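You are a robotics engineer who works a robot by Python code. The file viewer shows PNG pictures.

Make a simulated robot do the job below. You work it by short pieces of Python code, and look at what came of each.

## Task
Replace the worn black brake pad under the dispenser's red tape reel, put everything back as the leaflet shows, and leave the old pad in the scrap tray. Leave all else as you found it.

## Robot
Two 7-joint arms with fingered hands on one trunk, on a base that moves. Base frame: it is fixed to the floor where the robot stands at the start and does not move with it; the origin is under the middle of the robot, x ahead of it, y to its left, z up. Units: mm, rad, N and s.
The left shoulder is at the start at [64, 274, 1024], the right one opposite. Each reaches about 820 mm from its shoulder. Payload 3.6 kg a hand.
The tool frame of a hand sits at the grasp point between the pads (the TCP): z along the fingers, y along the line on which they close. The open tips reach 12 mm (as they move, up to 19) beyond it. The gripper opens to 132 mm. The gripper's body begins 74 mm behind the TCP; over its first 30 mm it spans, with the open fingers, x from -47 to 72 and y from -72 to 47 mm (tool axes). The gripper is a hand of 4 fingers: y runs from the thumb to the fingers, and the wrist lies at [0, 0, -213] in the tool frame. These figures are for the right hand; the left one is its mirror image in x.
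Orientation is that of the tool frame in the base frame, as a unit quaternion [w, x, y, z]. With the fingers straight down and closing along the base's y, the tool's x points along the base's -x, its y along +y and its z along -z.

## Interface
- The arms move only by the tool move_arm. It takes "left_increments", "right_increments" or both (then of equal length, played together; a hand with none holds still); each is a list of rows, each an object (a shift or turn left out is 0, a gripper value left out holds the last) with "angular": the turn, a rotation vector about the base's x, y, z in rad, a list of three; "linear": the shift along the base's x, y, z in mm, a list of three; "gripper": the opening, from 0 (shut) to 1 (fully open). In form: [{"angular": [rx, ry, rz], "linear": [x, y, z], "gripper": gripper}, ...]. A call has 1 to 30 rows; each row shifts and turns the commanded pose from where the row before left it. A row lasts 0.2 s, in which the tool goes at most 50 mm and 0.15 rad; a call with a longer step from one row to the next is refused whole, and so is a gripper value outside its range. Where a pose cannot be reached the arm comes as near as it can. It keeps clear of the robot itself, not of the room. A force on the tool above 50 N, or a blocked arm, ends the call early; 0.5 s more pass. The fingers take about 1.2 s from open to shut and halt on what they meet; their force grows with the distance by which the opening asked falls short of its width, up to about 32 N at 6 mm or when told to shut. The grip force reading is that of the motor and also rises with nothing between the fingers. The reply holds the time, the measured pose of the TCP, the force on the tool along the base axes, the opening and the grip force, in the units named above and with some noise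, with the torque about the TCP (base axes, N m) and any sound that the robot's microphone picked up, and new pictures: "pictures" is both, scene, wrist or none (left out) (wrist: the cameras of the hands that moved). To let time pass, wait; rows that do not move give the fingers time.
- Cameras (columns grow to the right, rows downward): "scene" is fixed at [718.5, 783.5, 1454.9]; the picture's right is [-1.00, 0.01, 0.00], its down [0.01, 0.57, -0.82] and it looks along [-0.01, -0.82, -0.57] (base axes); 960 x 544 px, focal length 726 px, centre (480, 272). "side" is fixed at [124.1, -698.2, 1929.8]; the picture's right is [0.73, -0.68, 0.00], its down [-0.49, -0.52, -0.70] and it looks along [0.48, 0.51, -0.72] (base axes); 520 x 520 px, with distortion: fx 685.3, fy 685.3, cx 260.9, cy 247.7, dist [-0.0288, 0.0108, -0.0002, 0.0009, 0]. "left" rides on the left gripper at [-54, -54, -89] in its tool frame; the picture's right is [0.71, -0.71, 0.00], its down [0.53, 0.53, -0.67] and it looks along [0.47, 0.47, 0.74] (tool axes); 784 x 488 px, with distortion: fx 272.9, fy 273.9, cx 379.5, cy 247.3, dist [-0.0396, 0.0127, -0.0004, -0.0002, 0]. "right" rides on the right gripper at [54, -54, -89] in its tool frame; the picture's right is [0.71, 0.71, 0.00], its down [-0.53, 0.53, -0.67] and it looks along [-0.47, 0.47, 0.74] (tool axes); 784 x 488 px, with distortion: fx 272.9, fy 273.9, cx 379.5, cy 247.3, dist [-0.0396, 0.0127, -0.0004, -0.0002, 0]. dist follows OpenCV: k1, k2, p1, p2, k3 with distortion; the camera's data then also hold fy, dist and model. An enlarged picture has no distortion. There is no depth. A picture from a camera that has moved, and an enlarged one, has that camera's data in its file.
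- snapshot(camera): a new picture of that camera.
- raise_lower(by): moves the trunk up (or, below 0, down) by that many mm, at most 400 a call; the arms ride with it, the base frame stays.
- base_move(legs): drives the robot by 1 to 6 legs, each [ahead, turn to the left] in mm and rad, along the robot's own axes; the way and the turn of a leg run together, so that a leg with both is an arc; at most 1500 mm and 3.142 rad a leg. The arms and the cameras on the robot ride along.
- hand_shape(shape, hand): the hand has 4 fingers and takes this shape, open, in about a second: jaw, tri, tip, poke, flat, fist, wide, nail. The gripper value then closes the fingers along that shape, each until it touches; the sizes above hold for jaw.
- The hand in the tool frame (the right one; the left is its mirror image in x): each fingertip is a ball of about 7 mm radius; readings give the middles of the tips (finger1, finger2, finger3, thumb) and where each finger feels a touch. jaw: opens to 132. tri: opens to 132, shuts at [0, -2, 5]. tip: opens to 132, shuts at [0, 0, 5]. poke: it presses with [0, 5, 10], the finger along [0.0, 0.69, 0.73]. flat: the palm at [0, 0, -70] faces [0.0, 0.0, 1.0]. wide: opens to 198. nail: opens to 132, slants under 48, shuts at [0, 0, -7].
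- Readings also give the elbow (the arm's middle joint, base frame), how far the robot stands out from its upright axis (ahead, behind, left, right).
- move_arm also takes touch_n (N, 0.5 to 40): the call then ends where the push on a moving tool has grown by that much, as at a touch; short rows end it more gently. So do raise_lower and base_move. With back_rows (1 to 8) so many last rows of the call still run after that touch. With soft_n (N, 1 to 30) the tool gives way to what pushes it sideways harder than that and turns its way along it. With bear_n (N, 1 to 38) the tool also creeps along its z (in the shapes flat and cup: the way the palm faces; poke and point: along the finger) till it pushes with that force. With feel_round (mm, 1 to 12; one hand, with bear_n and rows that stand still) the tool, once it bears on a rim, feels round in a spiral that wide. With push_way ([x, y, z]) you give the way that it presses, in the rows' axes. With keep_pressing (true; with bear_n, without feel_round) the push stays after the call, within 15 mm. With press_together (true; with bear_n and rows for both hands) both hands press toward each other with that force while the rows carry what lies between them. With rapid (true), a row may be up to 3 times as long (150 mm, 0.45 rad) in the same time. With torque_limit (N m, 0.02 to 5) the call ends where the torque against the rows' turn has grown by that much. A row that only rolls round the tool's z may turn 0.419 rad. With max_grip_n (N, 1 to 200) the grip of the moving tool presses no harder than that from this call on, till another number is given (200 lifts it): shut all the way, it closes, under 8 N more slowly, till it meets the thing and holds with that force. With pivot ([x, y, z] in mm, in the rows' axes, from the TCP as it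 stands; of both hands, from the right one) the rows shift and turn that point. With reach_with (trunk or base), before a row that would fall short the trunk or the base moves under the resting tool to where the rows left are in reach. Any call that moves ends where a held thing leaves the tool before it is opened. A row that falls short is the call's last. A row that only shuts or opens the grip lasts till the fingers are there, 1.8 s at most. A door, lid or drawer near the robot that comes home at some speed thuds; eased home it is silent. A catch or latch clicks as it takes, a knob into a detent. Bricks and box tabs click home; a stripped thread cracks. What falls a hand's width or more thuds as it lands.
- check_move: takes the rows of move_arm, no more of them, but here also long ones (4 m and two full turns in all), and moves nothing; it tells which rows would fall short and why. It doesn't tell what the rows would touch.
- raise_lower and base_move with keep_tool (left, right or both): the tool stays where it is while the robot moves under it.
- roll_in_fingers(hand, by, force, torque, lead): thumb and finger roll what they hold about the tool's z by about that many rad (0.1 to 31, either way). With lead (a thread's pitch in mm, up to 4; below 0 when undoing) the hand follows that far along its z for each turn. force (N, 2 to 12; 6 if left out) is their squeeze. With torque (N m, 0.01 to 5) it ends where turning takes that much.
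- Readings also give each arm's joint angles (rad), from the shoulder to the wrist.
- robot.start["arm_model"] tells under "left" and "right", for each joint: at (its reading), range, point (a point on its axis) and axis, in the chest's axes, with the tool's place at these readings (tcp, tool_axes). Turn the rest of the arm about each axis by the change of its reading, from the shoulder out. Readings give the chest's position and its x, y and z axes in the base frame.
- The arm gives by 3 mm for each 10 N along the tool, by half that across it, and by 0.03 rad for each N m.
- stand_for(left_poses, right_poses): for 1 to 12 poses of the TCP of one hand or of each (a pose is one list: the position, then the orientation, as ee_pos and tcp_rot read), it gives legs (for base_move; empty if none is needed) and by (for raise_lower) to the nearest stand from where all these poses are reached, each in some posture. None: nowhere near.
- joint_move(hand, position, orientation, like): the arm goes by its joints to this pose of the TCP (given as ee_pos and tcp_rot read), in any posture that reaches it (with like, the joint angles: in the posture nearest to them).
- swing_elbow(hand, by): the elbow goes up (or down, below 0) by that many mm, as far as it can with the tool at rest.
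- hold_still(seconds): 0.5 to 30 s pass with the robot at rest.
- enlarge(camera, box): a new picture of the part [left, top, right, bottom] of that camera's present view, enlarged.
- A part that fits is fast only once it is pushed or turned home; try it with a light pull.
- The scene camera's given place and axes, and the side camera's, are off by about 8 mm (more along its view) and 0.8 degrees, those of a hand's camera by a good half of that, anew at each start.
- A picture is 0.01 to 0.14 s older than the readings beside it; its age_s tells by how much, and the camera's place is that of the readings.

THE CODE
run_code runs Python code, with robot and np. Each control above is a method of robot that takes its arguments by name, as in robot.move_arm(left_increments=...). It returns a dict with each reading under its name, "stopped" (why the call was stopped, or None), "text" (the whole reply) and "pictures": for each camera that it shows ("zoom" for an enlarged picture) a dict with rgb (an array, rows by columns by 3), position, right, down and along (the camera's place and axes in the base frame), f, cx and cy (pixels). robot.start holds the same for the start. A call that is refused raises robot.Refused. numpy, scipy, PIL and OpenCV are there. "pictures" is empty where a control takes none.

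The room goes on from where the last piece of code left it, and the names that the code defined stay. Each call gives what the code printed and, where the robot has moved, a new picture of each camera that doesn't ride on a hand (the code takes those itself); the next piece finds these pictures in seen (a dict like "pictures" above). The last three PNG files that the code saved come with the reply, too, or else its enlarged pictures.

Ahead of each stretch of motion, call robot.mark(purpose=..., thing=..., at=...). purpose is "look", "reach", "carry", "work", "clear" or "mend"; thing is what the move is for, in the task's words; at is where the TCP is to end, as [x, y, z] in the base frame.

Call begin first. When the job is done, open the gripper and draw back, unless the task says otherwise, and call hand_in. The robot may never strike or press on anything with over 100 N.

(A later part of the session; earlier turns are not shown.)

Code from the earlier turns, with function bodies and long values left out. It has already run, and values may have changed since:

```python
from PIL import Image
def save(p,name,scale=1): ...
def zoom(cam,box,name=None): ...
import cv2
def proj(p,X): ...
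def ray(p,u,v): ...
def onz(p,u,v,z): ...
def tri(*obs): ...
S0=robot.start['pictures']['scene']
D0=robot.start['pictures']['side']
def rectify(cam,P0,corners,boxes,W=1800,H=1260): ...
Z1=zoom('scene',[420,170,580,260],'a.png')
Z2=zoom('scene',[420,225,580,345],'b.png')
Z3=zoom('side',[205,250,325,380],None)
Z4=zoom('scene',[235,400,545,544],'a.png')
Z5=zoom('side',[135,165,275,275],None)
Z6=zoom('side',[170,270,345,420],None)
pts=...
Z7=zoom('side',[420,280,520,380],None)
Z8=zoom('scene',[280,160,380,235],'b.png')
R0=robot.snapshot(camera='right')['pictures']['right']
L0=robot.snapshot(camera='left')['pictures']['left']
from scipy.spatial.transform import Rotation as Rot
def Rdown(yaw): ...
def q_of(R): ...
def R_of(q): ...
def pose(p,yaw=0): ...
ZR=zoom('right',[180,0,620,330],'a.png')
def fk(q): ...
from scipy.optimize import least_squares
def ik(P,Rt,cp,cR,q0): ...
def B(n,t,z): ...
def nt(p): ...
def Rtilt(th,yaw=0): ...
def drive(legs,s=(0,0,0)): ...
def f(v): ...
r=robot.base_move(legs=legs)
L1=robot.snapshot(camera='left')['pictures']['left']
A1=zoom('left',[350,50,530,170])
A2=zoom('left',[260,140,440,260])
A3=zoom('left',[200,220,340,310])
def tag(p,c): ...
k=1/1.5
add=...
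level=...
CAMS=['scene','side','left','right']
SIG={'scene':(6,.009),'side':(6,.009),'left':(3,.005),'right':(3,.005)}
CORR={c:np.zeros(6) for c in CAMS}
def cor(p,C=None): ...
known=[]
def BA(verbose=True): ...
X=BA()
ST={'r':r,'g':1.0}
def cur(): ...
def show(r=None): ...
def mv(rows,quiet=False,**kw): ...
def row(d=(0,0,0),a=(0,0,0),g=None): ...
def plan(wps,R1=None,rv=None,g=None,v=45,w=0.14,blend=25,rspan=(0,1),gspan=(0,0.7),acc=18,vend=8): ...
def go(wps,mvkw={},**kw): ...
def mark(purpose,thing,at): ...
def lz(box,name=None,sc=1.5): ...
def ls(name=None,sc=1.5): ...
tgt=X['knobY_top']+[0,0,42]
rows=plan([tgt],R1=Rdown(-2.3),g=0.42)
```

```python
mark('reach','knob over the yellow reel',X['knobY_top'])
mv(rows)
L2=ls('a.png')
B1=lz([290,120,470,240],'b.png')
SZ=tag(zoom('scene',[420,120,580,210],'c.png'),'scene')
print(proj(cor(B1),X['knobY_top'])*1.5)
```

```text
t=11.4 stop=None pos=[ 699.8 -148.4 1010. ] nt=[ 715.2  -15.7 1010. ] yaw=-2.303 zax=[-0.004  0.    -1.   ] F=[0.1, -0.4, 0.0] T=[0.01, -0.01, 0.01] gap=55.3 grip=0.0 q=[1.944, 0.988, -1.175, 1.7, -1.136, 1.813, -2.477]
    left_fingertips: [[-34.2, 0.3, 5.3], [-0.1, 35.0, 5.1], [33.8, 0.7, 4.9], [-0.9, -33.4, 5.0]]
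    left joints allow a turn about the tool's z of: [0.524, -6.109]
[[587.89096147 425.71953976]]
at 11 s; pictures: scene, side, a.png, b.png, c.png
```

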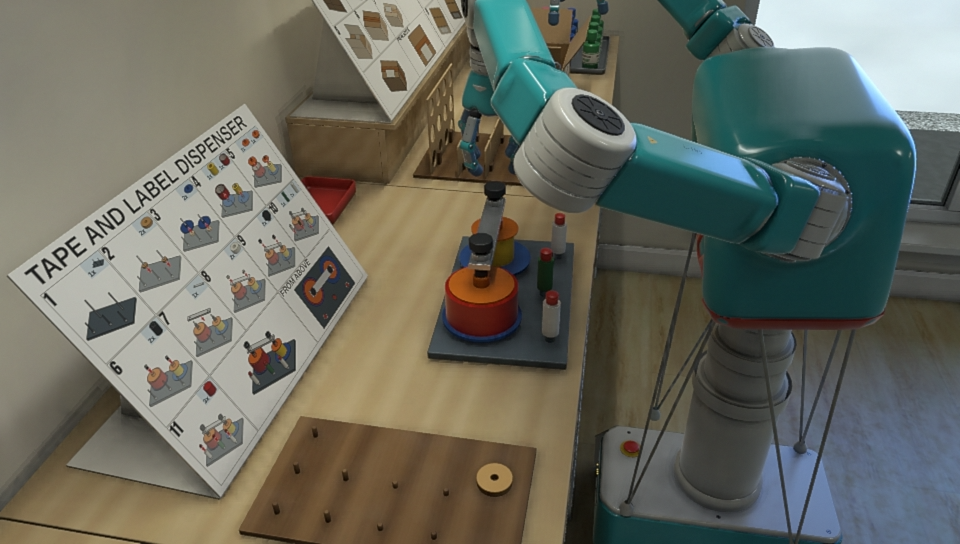

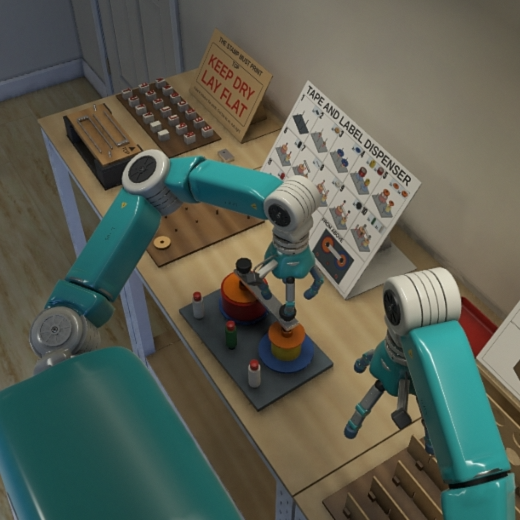

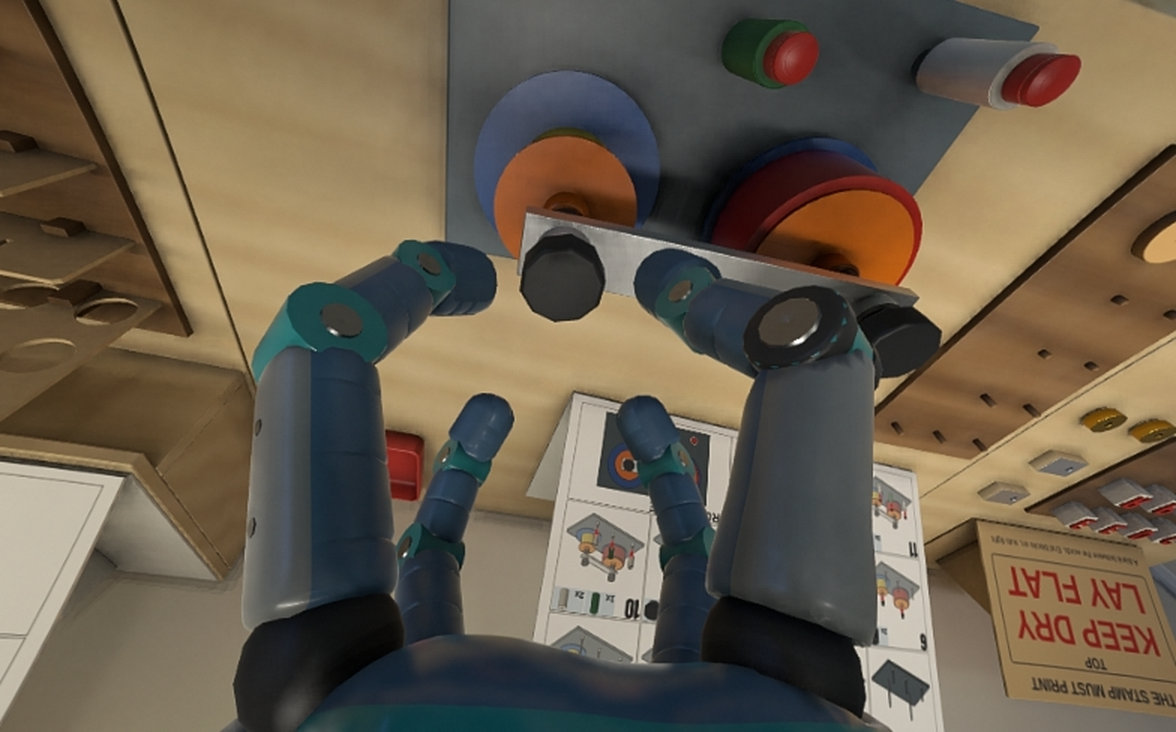

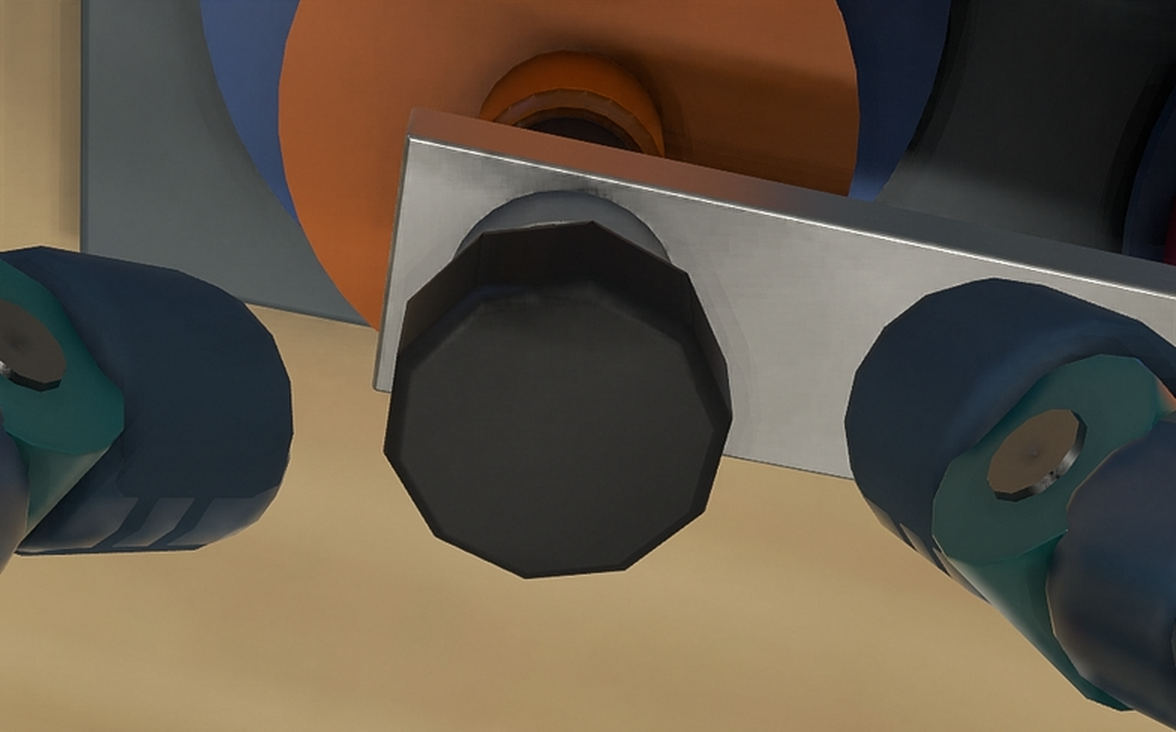

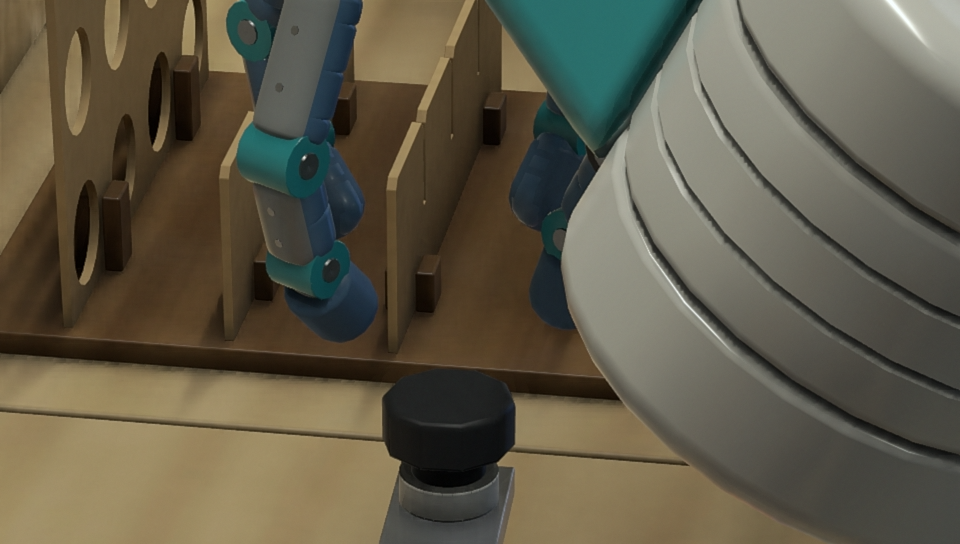

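```python
B2=lz([470,0,730,100],'a.png')
B3=lz([560,90,784,320],'b.png')
B4=lz([290,230,470,340],'c.png')
for n in ('capG','capW1','plate_near_front'): print(n,proj(cor(B2),X[n])*1.5)
for n in ('knobR_top','bar_nearfront','pad_top','p1','p3','p5','p6','p7','p8','p9','brd_b'): print(n,proj(cor(B3),X[n])*1.5)
print(proj(cor(B4),X['leaf_br'])*1.5)
```

```text
capG [[308.27137326 195.15296415]]
capW1 [[1081.52204633  261.64229488]]
plate_near_front [[1023.69978068  101.42081568]]
knobR_top [[598.92306808 454.09299644]]
bar_nearfront [[640.88555442 339.08992061]]
pad_top [[1201.37281831  212.69853066]]
p1 [[1077.06897648  352.35256234]]
p3 [[916.43593523 467.30677414]]
p5 [[798.10389878 571.9101247 ]]
p6 [[893.21416809 593.47884916]]
p7 [[596.03385689 629.73056088]]
p8 [[688.50721565 648.47228169]]
p9 [[776.94659256 666.86495773]]
brd_b [[1192.46054639   25.93228741]]
[[627.2813868  207.37939074]]
at 11 s; pictures: a.png, b.png, c.png
```

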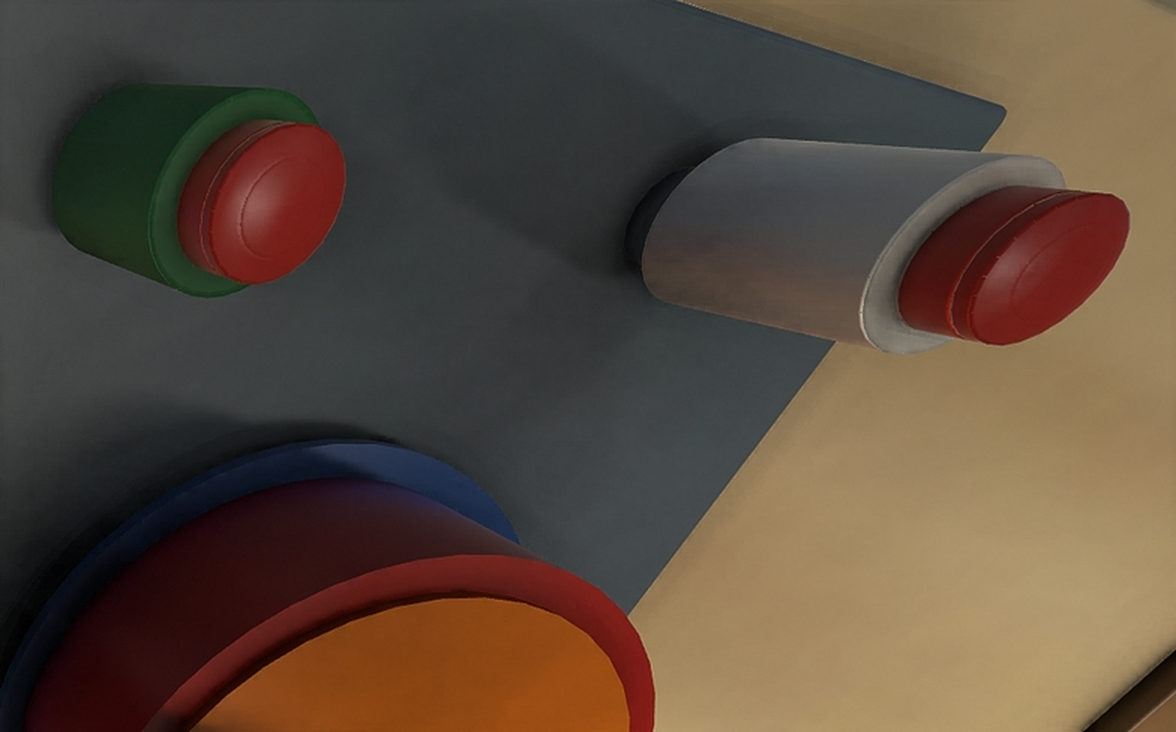

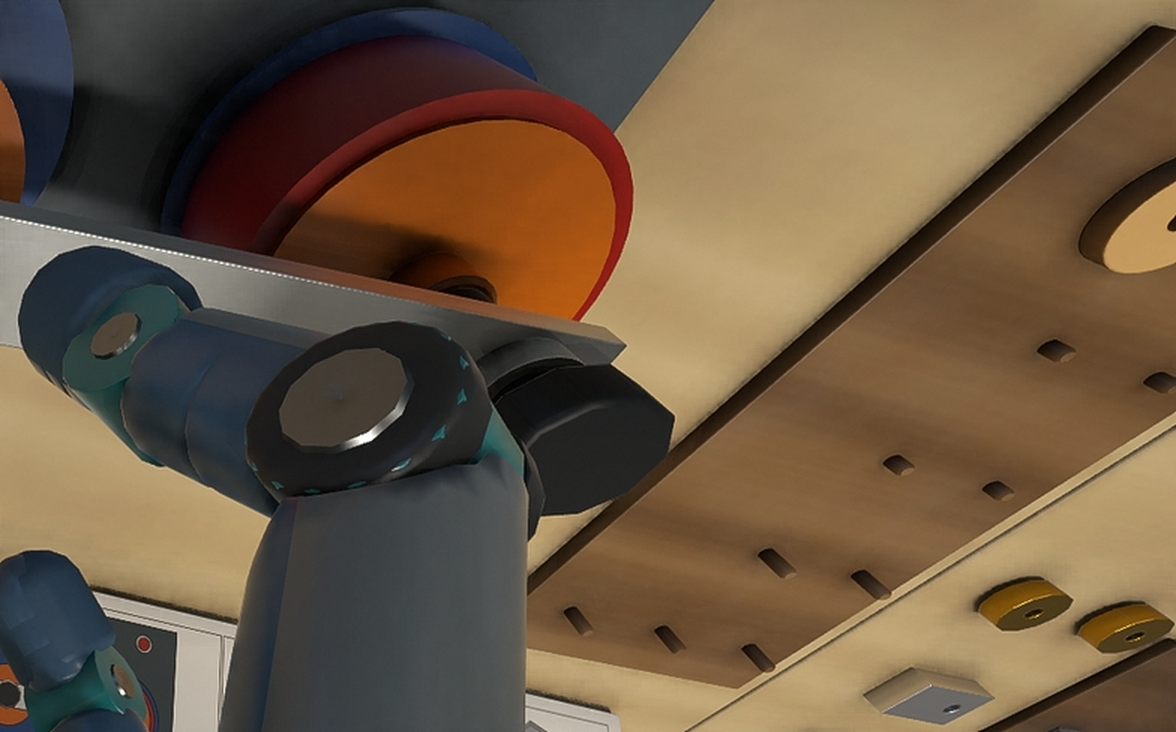

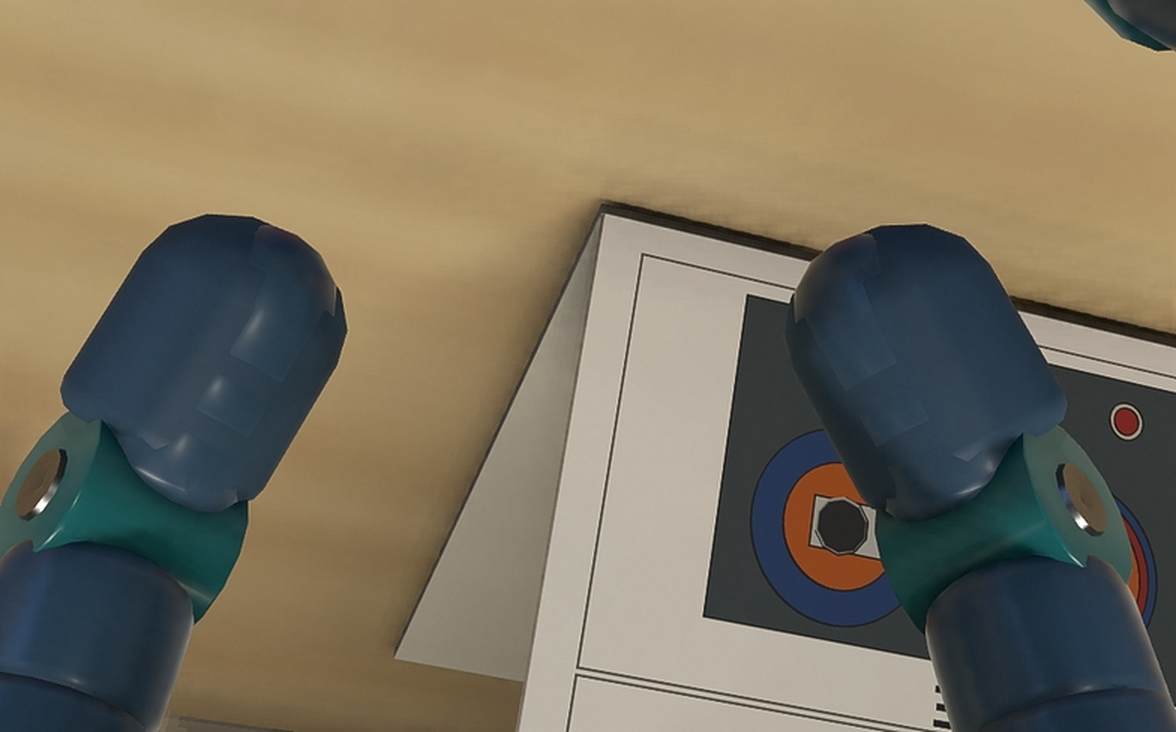

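```python
pts['knobY_top'].append((B1,556*k,432*k)); pts['bar_farfront'].append((B1,409*k,137*k))
pts['capG'].append((B2,290*k,205*k)); pts['capW1'].append((B2,1064*k,270*k)); pts['plate_near_front'].append((B2,1009*k,108*k))
for n_,(u,v) in {'bar_nearfront':(626,344),'p1':(1068,355),'p3':(907,469),'p4':(1007,494),'p5':(788,573),'p6':(884,594),'p7':(587,632),'p8':(679,649),'p9':(768,667)}.items(): pts[n_].append((B3,u*k,v*k))
pts['leaf_br'].append((B4,603*k,213*k))
def tips_w(r=None):
    r=r or ST['r']; return np.array(r['left_ee_pos'])+R_of(r['left_tcp_rot']).apply(r['left_fingertips'])
X=BA()
T=tips_w()
def draw(p,P,name,sc=1.5,rad=None):
    im=cv2.resize(p['rgb'],None,fx=sc,fy=sc,interpolation=cv2.INTER_CUBIC).copy(); q=cor(p)
    for i,x in enumerate(np.atleast_2d(P)):
        u=proj(q,x)[0]*sc; d=(x-q['position'])@q['along']
        if d<=0 or np.abs(u).max()>1e4: continue
        cv2.circle(im,tuple(np.int32(u)),2,(0,255,0),-1)
        if rad: cv2.circle(im,tuple(np.int32(u)),int(rad*q['f']/d*sc),(0,255,0),1)
    Image.fromarray(im).save(name)
draw(B1,T,'a.png',rad=7); draw(B4,T,'b.png',rad=7); draw(SZ,T,'c.png',1,rad=7)
```

```text
rms 0.4344763511162015
scene [-1.8 -2.8 13.3] [ 0.0031 -0.0093  0.0092]
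side [-3.1 -1.3 -8.2] [0.0082 0.0004 0.0043]
left [ 1.5 -1.5 -0.8] [-0.0054 -0.0041 -0.008 ]
right [-0.   1.   1.8] [ 0.0024  0.0003 -0.0076]
knobR_top [719.2  -8.7 967.7] [708.3 125.2 967.7]
knobY_top [ 698.4 -150.7  967.7] [714.2 -18.3 967.7]
capW1 [630.6  33.4 910.8] [613.4 150.1 910.8]
capG [629.9 -67.2 910.8] [631.4  51.  910.8]
capW2 [ 601.5 -164.2  910.8] [621.5 -49.5 910.8]
pad_top [708.8 260.7 838.4] [648.  387.9 838.4]
p1 [759.7 275.  836.8] [695.4 411.4 836.8]
p2 [770.3 327.  836.8] [696.  464.5 836.8]
p3 [813.6 264.3 836.8] [750.3 411.  836.8]
p4 [824.  316.3 836.7] [750.9 464.  836.7]
p5 [867.5 253.1 843.6] [805.4 410.  843.6]
p6 [877.9 305.3 843.6] [805.9 463.2 843.6]
p7 [911.1 190.8 843.6] [859.7 356.9 843.6]
p8 [921.4 242.5 843.5] [860.2 409.6 843.5]
p9 [932.  294.6 843.5] [861.  462.7 843.5]
p1b [759.8 275.3 829.9] [695.4 411.8 829.9]
p5b [868.  253.6 829.9] [805.7 410.5 829.9]
brd_a [934.9 159.6 829.7] [888.9 330.7 829.7]
brd_b [661.2 213.6 829.8] [610.  332.8 829.8]
brd_c [965.7 315.7 829.7] [890.1 489.8 829.7]
plate_far_back [ 748.5 -230.3  835.4] [778.2 -87.1 835.4]
plate_far_front [ 571.5 -204.8  835.5] [599.7 -95.  835.5]
plate_near_front [614.   79.7 835.5] [588.5 192.5 835.5]
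bar_nearfront [708.4  10.9 940.5] [694.  142.4 940.5]
bar_farfront [ 682.3 -165.7  940.5] [701.2 -36.  940.5]
leaf_bl [998.5 271.2 826.3] [930.7 452.1 826.3]
leaf_br [ 893.1 -134.   826.3] [902.4  34.3 826.3]
leaf_tl [1142.5  235.1 1088. ] [1078.9  443.4 1088. ]
leaf_tr [1036.  -168.8 1088. ] [1049.3   26.7 1088. ]
plate_near_back [789.9  54.5 835.4] [766.  200.4 835.4]
at 11 s; pictures: a.png, b.png, c.png
```

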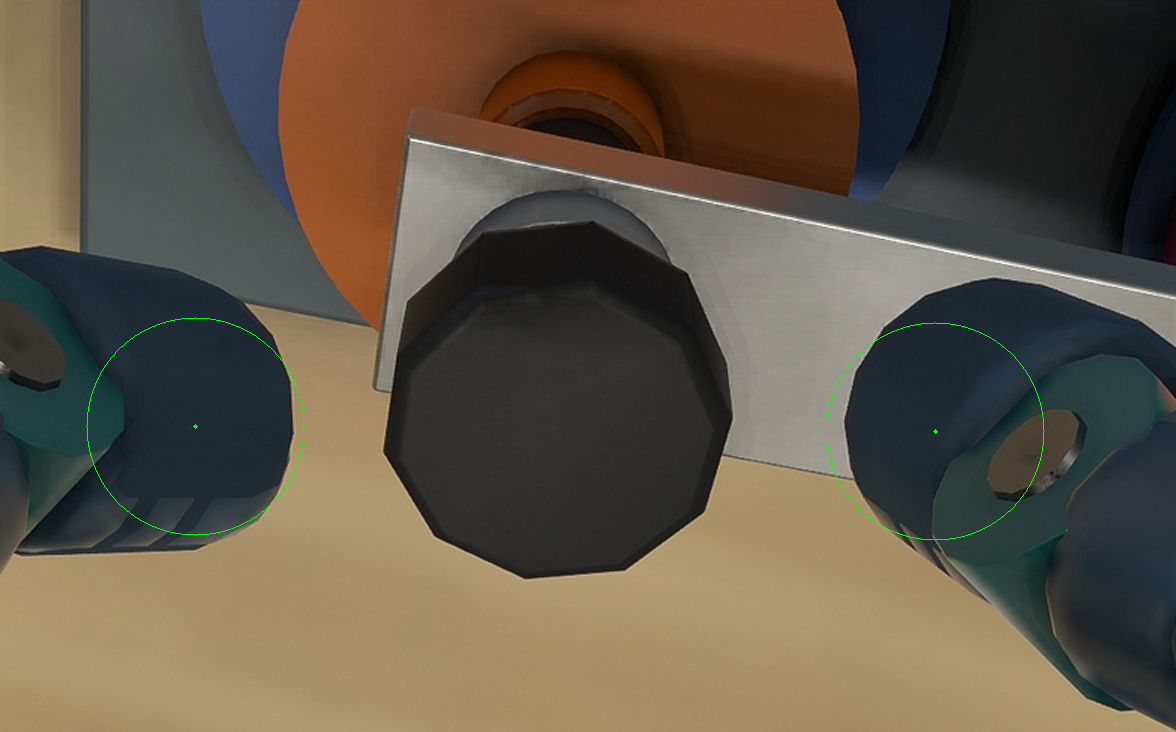

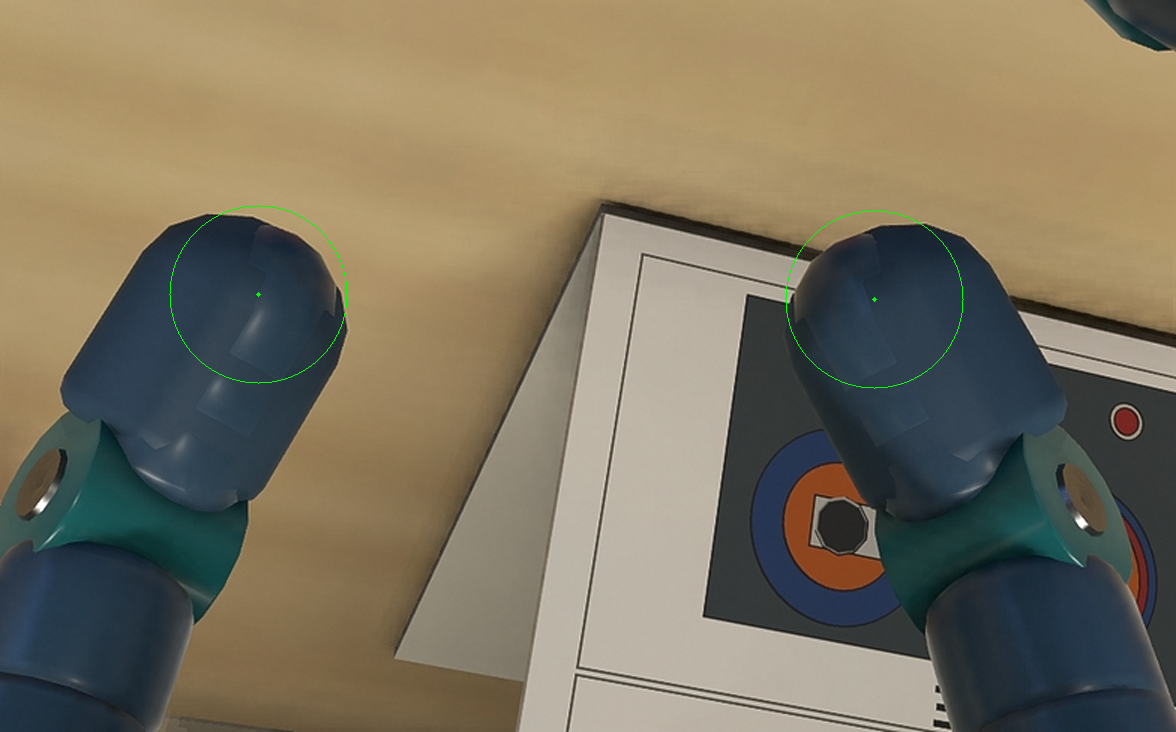

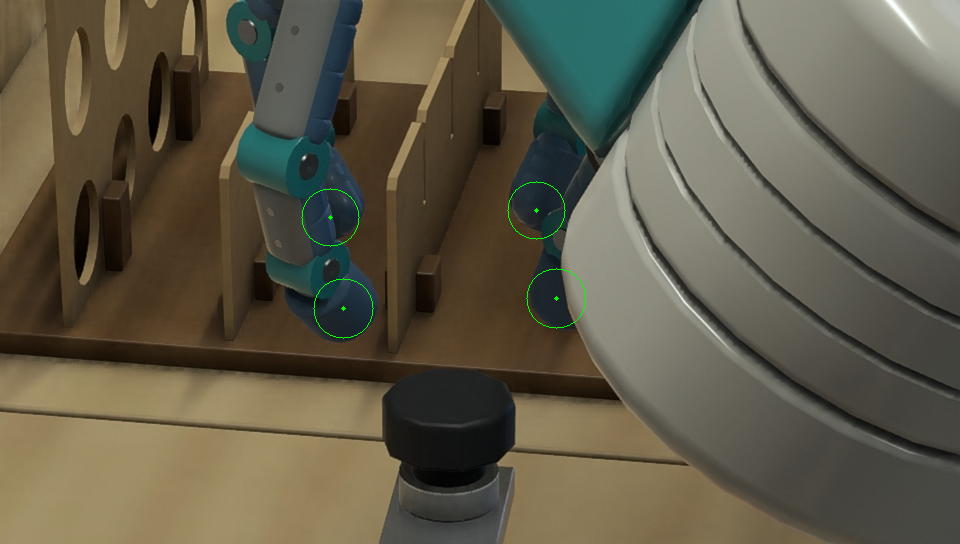

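```python
SY=np.array([698.4,-150.7,0]); SR=np.array([719.2,-8.7,0])
go([SY+[0,0,966]],R1=Rdown(-2.3),g=0.33)
mv([row(g=0.0),row(),row(),row()],max_grip_n=20)
C1=lz([290,170,470,290],'a.png')
```

```text
t=12.5 stop=None pos=[ 696.7 -151.9  964.7] nt=[712.8 -19.7 964.7] yaw=-2.292 zax=[ 0.     0.004 -1.   ] F=[0.8, -0.4, -0.2] T=[0.01, 0.02, -0.01] gap=43.5 grip=0.1 q=[1.874, 0.993, -1.216, 1.796, -1.197, 1.716, -2.435]
    left_fingertips: [[-28.8, 0.0, 4.8], [-0.1, 29.4, 4.5], [29.3, 0.2, 6.6], [-0.1, -29.2, 5.1]]
    left joints allow a turn about the tool's z of: [0.524, -6.109]
t=14.4 stop=None pos=[ 696.7 -151.9  964.4] nt=[712.8 -19.7 964.4] yaw=-2.292 zax=[ 0.     0.004 -1.   ] F=[-0.2, 0.1, -0.6] T=[0.0, -0.04, 0.07] gap=26.9 grip=20.0 q=[1.874, 0.993, -1.216, 1.798, -1.199, 1.716, -2.433]
    left_mean force: [-0.03, -0.22, 0.09]
    left_fingertips: [[-18.3, 0.2, 5.2], [0.1, 19.1, 6.0], [20.1, -0.4, 5.4], [-0.1, -19.1, 4.4]]
    left_touch: [[-14.9, -0.2, 4.8], [0.2, 14.5, 4.8], [16.9, 0.3, 5.3], [-0.4, -15.9, 5.2]]
    left joints allow a turn about the tool's z of: [0.524, -6.109]
at 14 s; pictures: scene, side, a.png
```

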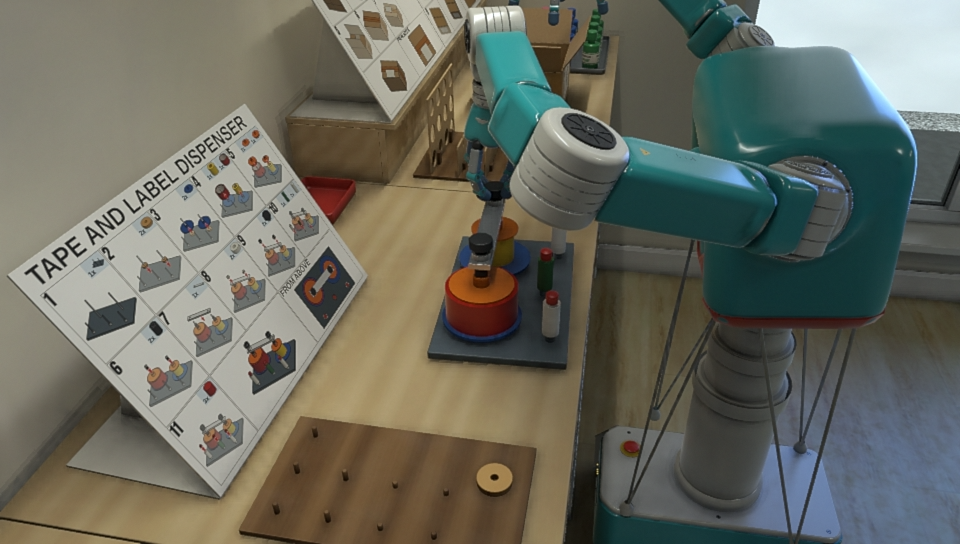

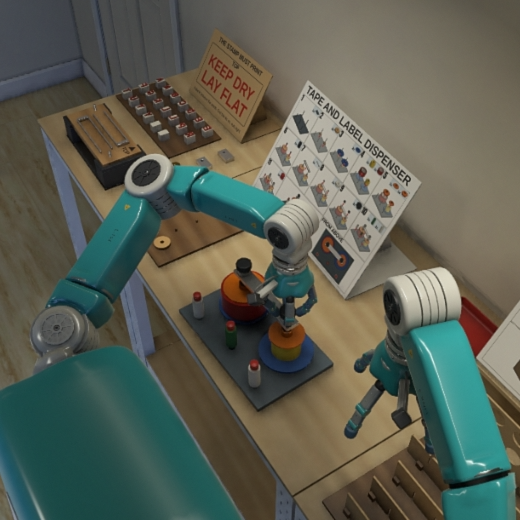

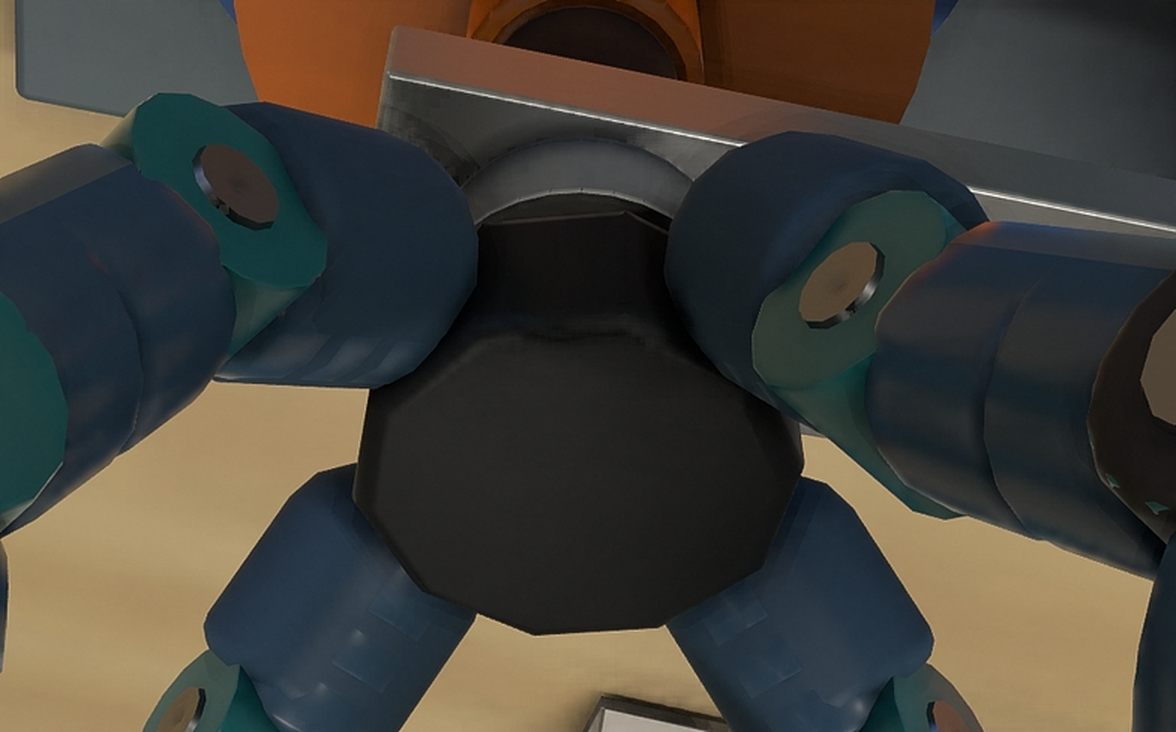

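```python
def circ(p,uv,z=None,r=None,sc=1.5):
    q=cor(p); uv=np.array(uv,float)/sc
    def f(v):
        zz=z if z is not None else v[2]; rr=r if r is not None else v[3]
        P=np.array([onz(q,a,b,zz) for a,b in uv]); return np.r_[np.linalg.norm(P[:,:2]-v[:2],axis=1)-rr,1e-4*(v[2:]-v0[2:])]
    z0=z if z is not None else cur()[0][2]
    P=np.array([onz(q,a,b,z0) for a,b in uv]); c=P.mean(0); v0=np.r_[c[:2],z0,r or np.linalg.norm(P-c,axis=1).mean()]
    s=least_squares(f,v0); return s.x.round(2),np.abs(s.fun).max().round(2)
print(circ(C1,[(354,497),(420,590),(537,634),(663,627),(763,568),(803,470),(372,395)],z=966.7))
print(circ(C1,[(354,497),(420,590),(537,634),(663,627),(763,568),(803,470),(372,395)],r=16))
mark('work','knob over the yellow reel',SY+[0,0,966])
mv([row([0.3,0.35,0.2],[0,0,0.05]),row([0.3,0.35,0.2],[0,0,0.07])],torque_limit=0.8)
```

```text
(array([ 699.26, -151.07,  966.7 ,   15.91]), np.float64(0.13))
(array([ 699.73, -151.04,  966.2 ,   16.  ]), np.float64(0.13))
t=15.3 stop=None pos=[ 696.9 -151.7  964.7] nt=[713.  -19.5 964.7] yaw=-2.190 zax=[-0.     0.004 -1.   ] F=[0.0, -2.2, 0.0] T=[-0.04, 0.03, -0.27] gap=26.8 grip=19.9 q=[1.88, 0.997, -1.225, 1.796, -1.194, 1.71, -2.332]
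    left_fingertips: [[-18.3, 0.2, 5.2], [0.1, 19.1, 6.0], [20.1, -0.4, 5.4], [-0.1, -19.1, 4.4]]
    left_touch: [[-14.6, 1.1, 5.0], [0.1, 15.1, 5.2], [15.2, -0.3, 5.2], [-0.3, -16.0, 5.1]]
    left joints allow a turn about the tool's z of: [0.698, -5.934]
at 15 s; pictures: scene, side
```

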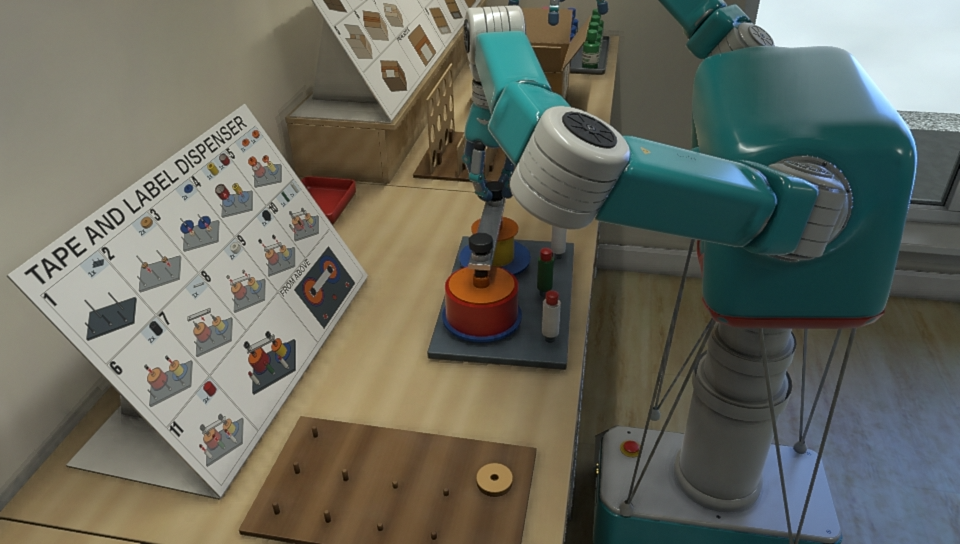

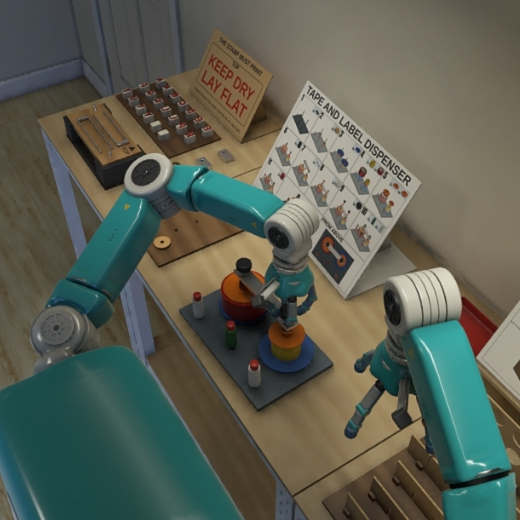

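```python
mv([row([0,0,0.1],[0,0,0.1]),row([0,0,0.1],[0,0,0.14]),row([0,0,0.1],[0,0,0.14])],torque_limit=0.7)
C2=lz([290,170,470,290],'a.png')
```

```text
t=16.3 stop=None pos=[ 697.2 -151.6  964.7] nt=[713.2 -19.3 964.7] yaw=-1.803 zax=[-0.002  0.003 -1.   ] F=[-0.3, -3.0, -0.3] T=[-0.03, -0.02, -0.22] gap=26.7 grip=19.1 q=[1.902, 1.002, -1.257, 1.792, -1.178, 1.693, -1.958]
    left_fingertips: [[-18.3, 0.2, 5.2], [0.1, 19.1, 6.0], [18.7, -0.5, 5.0], [-0.1, -19.1, 4.4]]
    left_touch: [[-14.2, -0.2, 5.4], [0.5, 14.6, 5.7], [16.0, -0.2, 4.7], [0.0, -15.5, 4.8]]
    left joints allow a turn about the tool's z of: [1.047, -5.585]
at 16 s; pictures: scene, side, a.png
```

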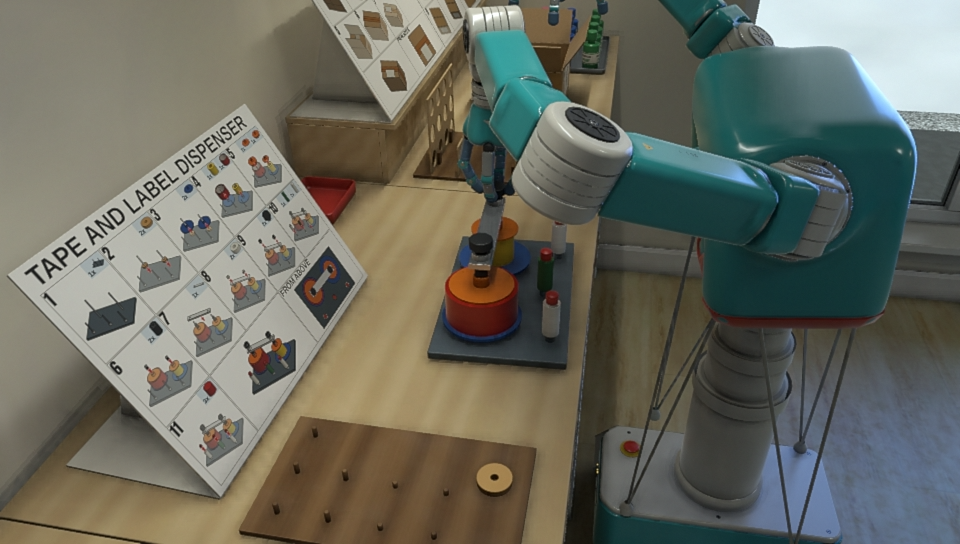

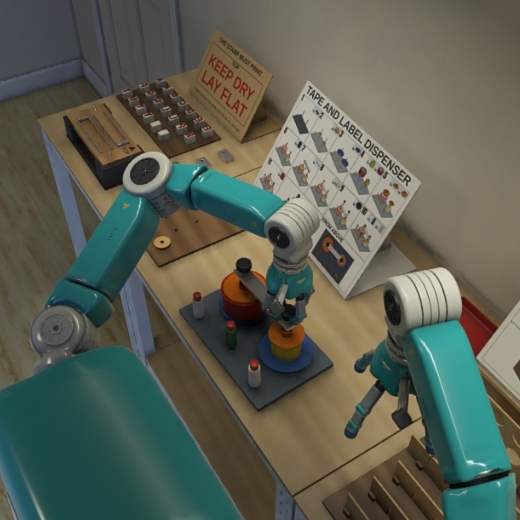

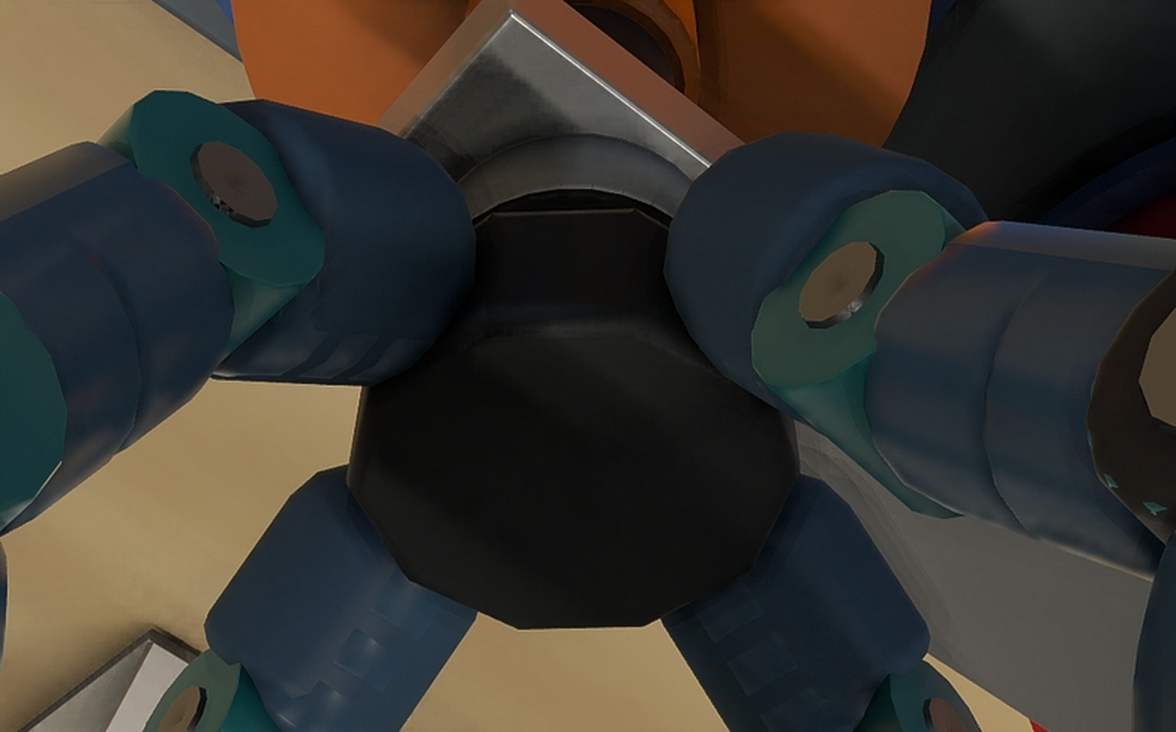

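```python
def roll_rows(A,dz=0,d=(0,0),step=0.4):
    n=int(np.ceil(abs(A)/step+0.8)); wts=np.ones(n); 
    if n>2: wts[0]=wts[-1]=0.6
    wts/=wts.sum()
    return [row([d[0]*x,d[1]*x,dz*x],[0,0,A*x]) for x in wts]
try:
    mv(roll_rows(4.6,1.0,(0,-0.3)),torque_limit=0.6)
except robot.Refused as e: print('refused',e)
C3=lz([290,170,470,290],'a.png')
```

```text
t=19.3 stop=None pos=[ 698.2 -150.5  965.9] nt=[714.  -18.1 965.9] yaw=2.804 zax=[-0.005 -0.005 -1.   ] F=[-3.5, 1.3, 0.3] T=[0.0, -0.01, 0.0] gap=26.6 grip=18.7 q=[2.416, 0.99, -1.969, 1.792, -0.85, 1.304, 2.407]
    left_fingertips: [[-19.1, 0.3, 5.2], [0.1, 19.1, 6.0], [19.8, 0.2, 5.3], [0.9, -19.3, 5.3]]
    left_touch: [[-15.2, 0.2, 4.0], [-0.1, 15.0, 4.1], [16.0, -0.1, 5.6], [0.7, -16.1, 5.4]]
    left joints allow a turn about the tool's z of: [5.76, -0.873]
at 19 s; pictures: scene, side, a.png
```

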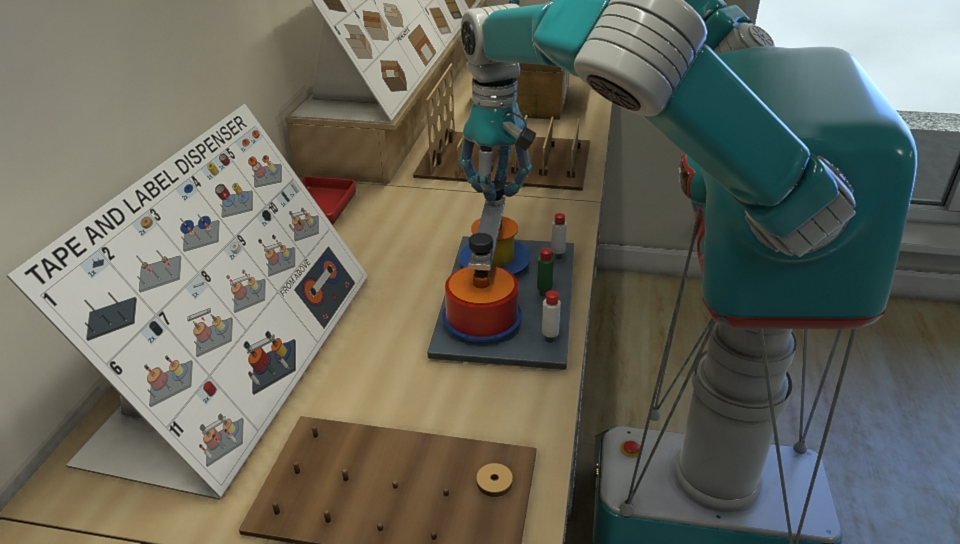

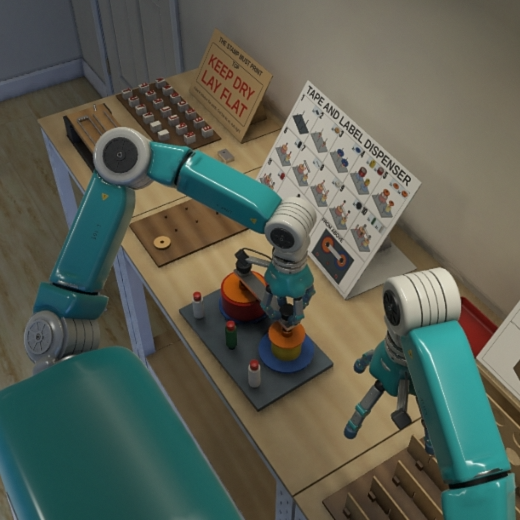

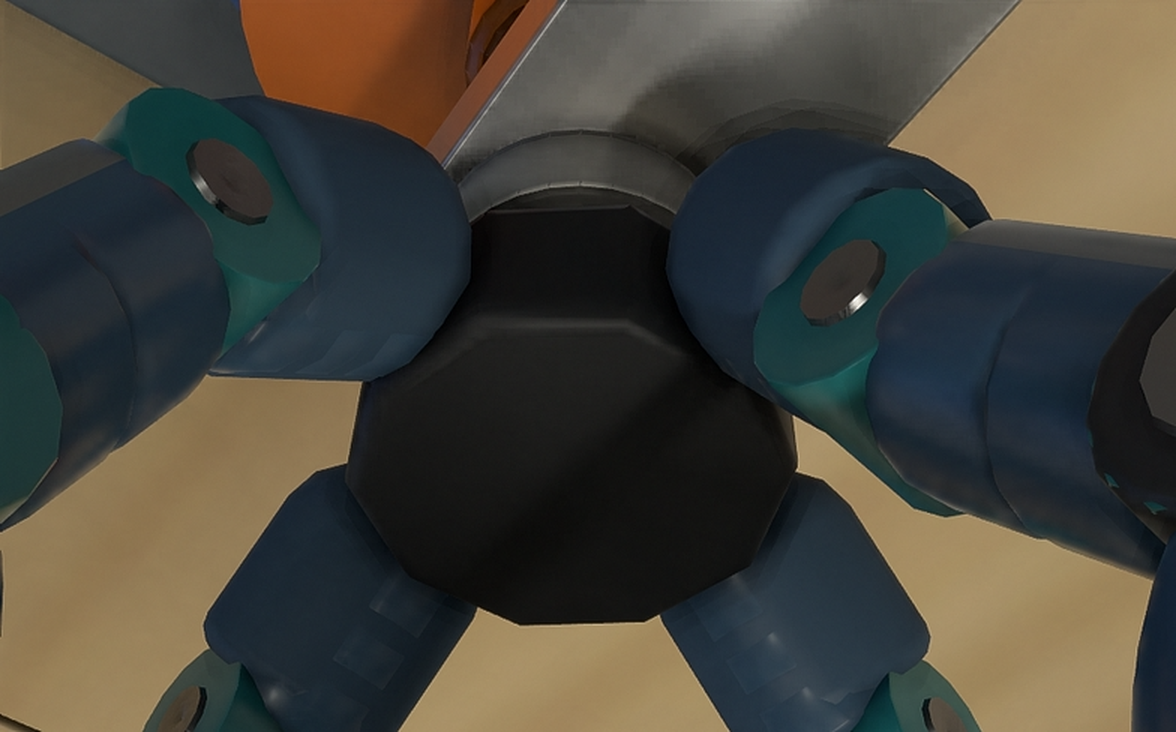

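```python
SZ2=tag(zoom('scene',[420,170,580,260]),'scene')
def crop(p,box,sc=4): 
    x0,y0,x1,y1=box; return cv2.resize(p['rgb'][y0:y1,x0:x1],None,fx=sc,fy=sc,interpolation=cv2.INTER_CUBIC)
def gam(im,g=0.6): return np.uint8(255*(im/255.)**g)
Image.fromarray(gam(np.hstack([crop(Z1,(340,40,560,240)),crop(SZ2,(340,40,560,240))]))).save('a.png')
print(circ(C3,[(346,484),(408,577),(521,625),(644,622),(750,566),(797,468)],r=16))
print(circ(C2,[(347,484),(408,579),(519,629),(644,626),(751,569),(799,472)],r=16))
```

```text
(array([ 699.21, -151.94,  967.7 ,   16.  ]), np.float64(0.04))
(array([ 699.48, -150.64,  965.98,   16.  ]), np.float64(0.09))
at 19 s; pictures: a.png
```

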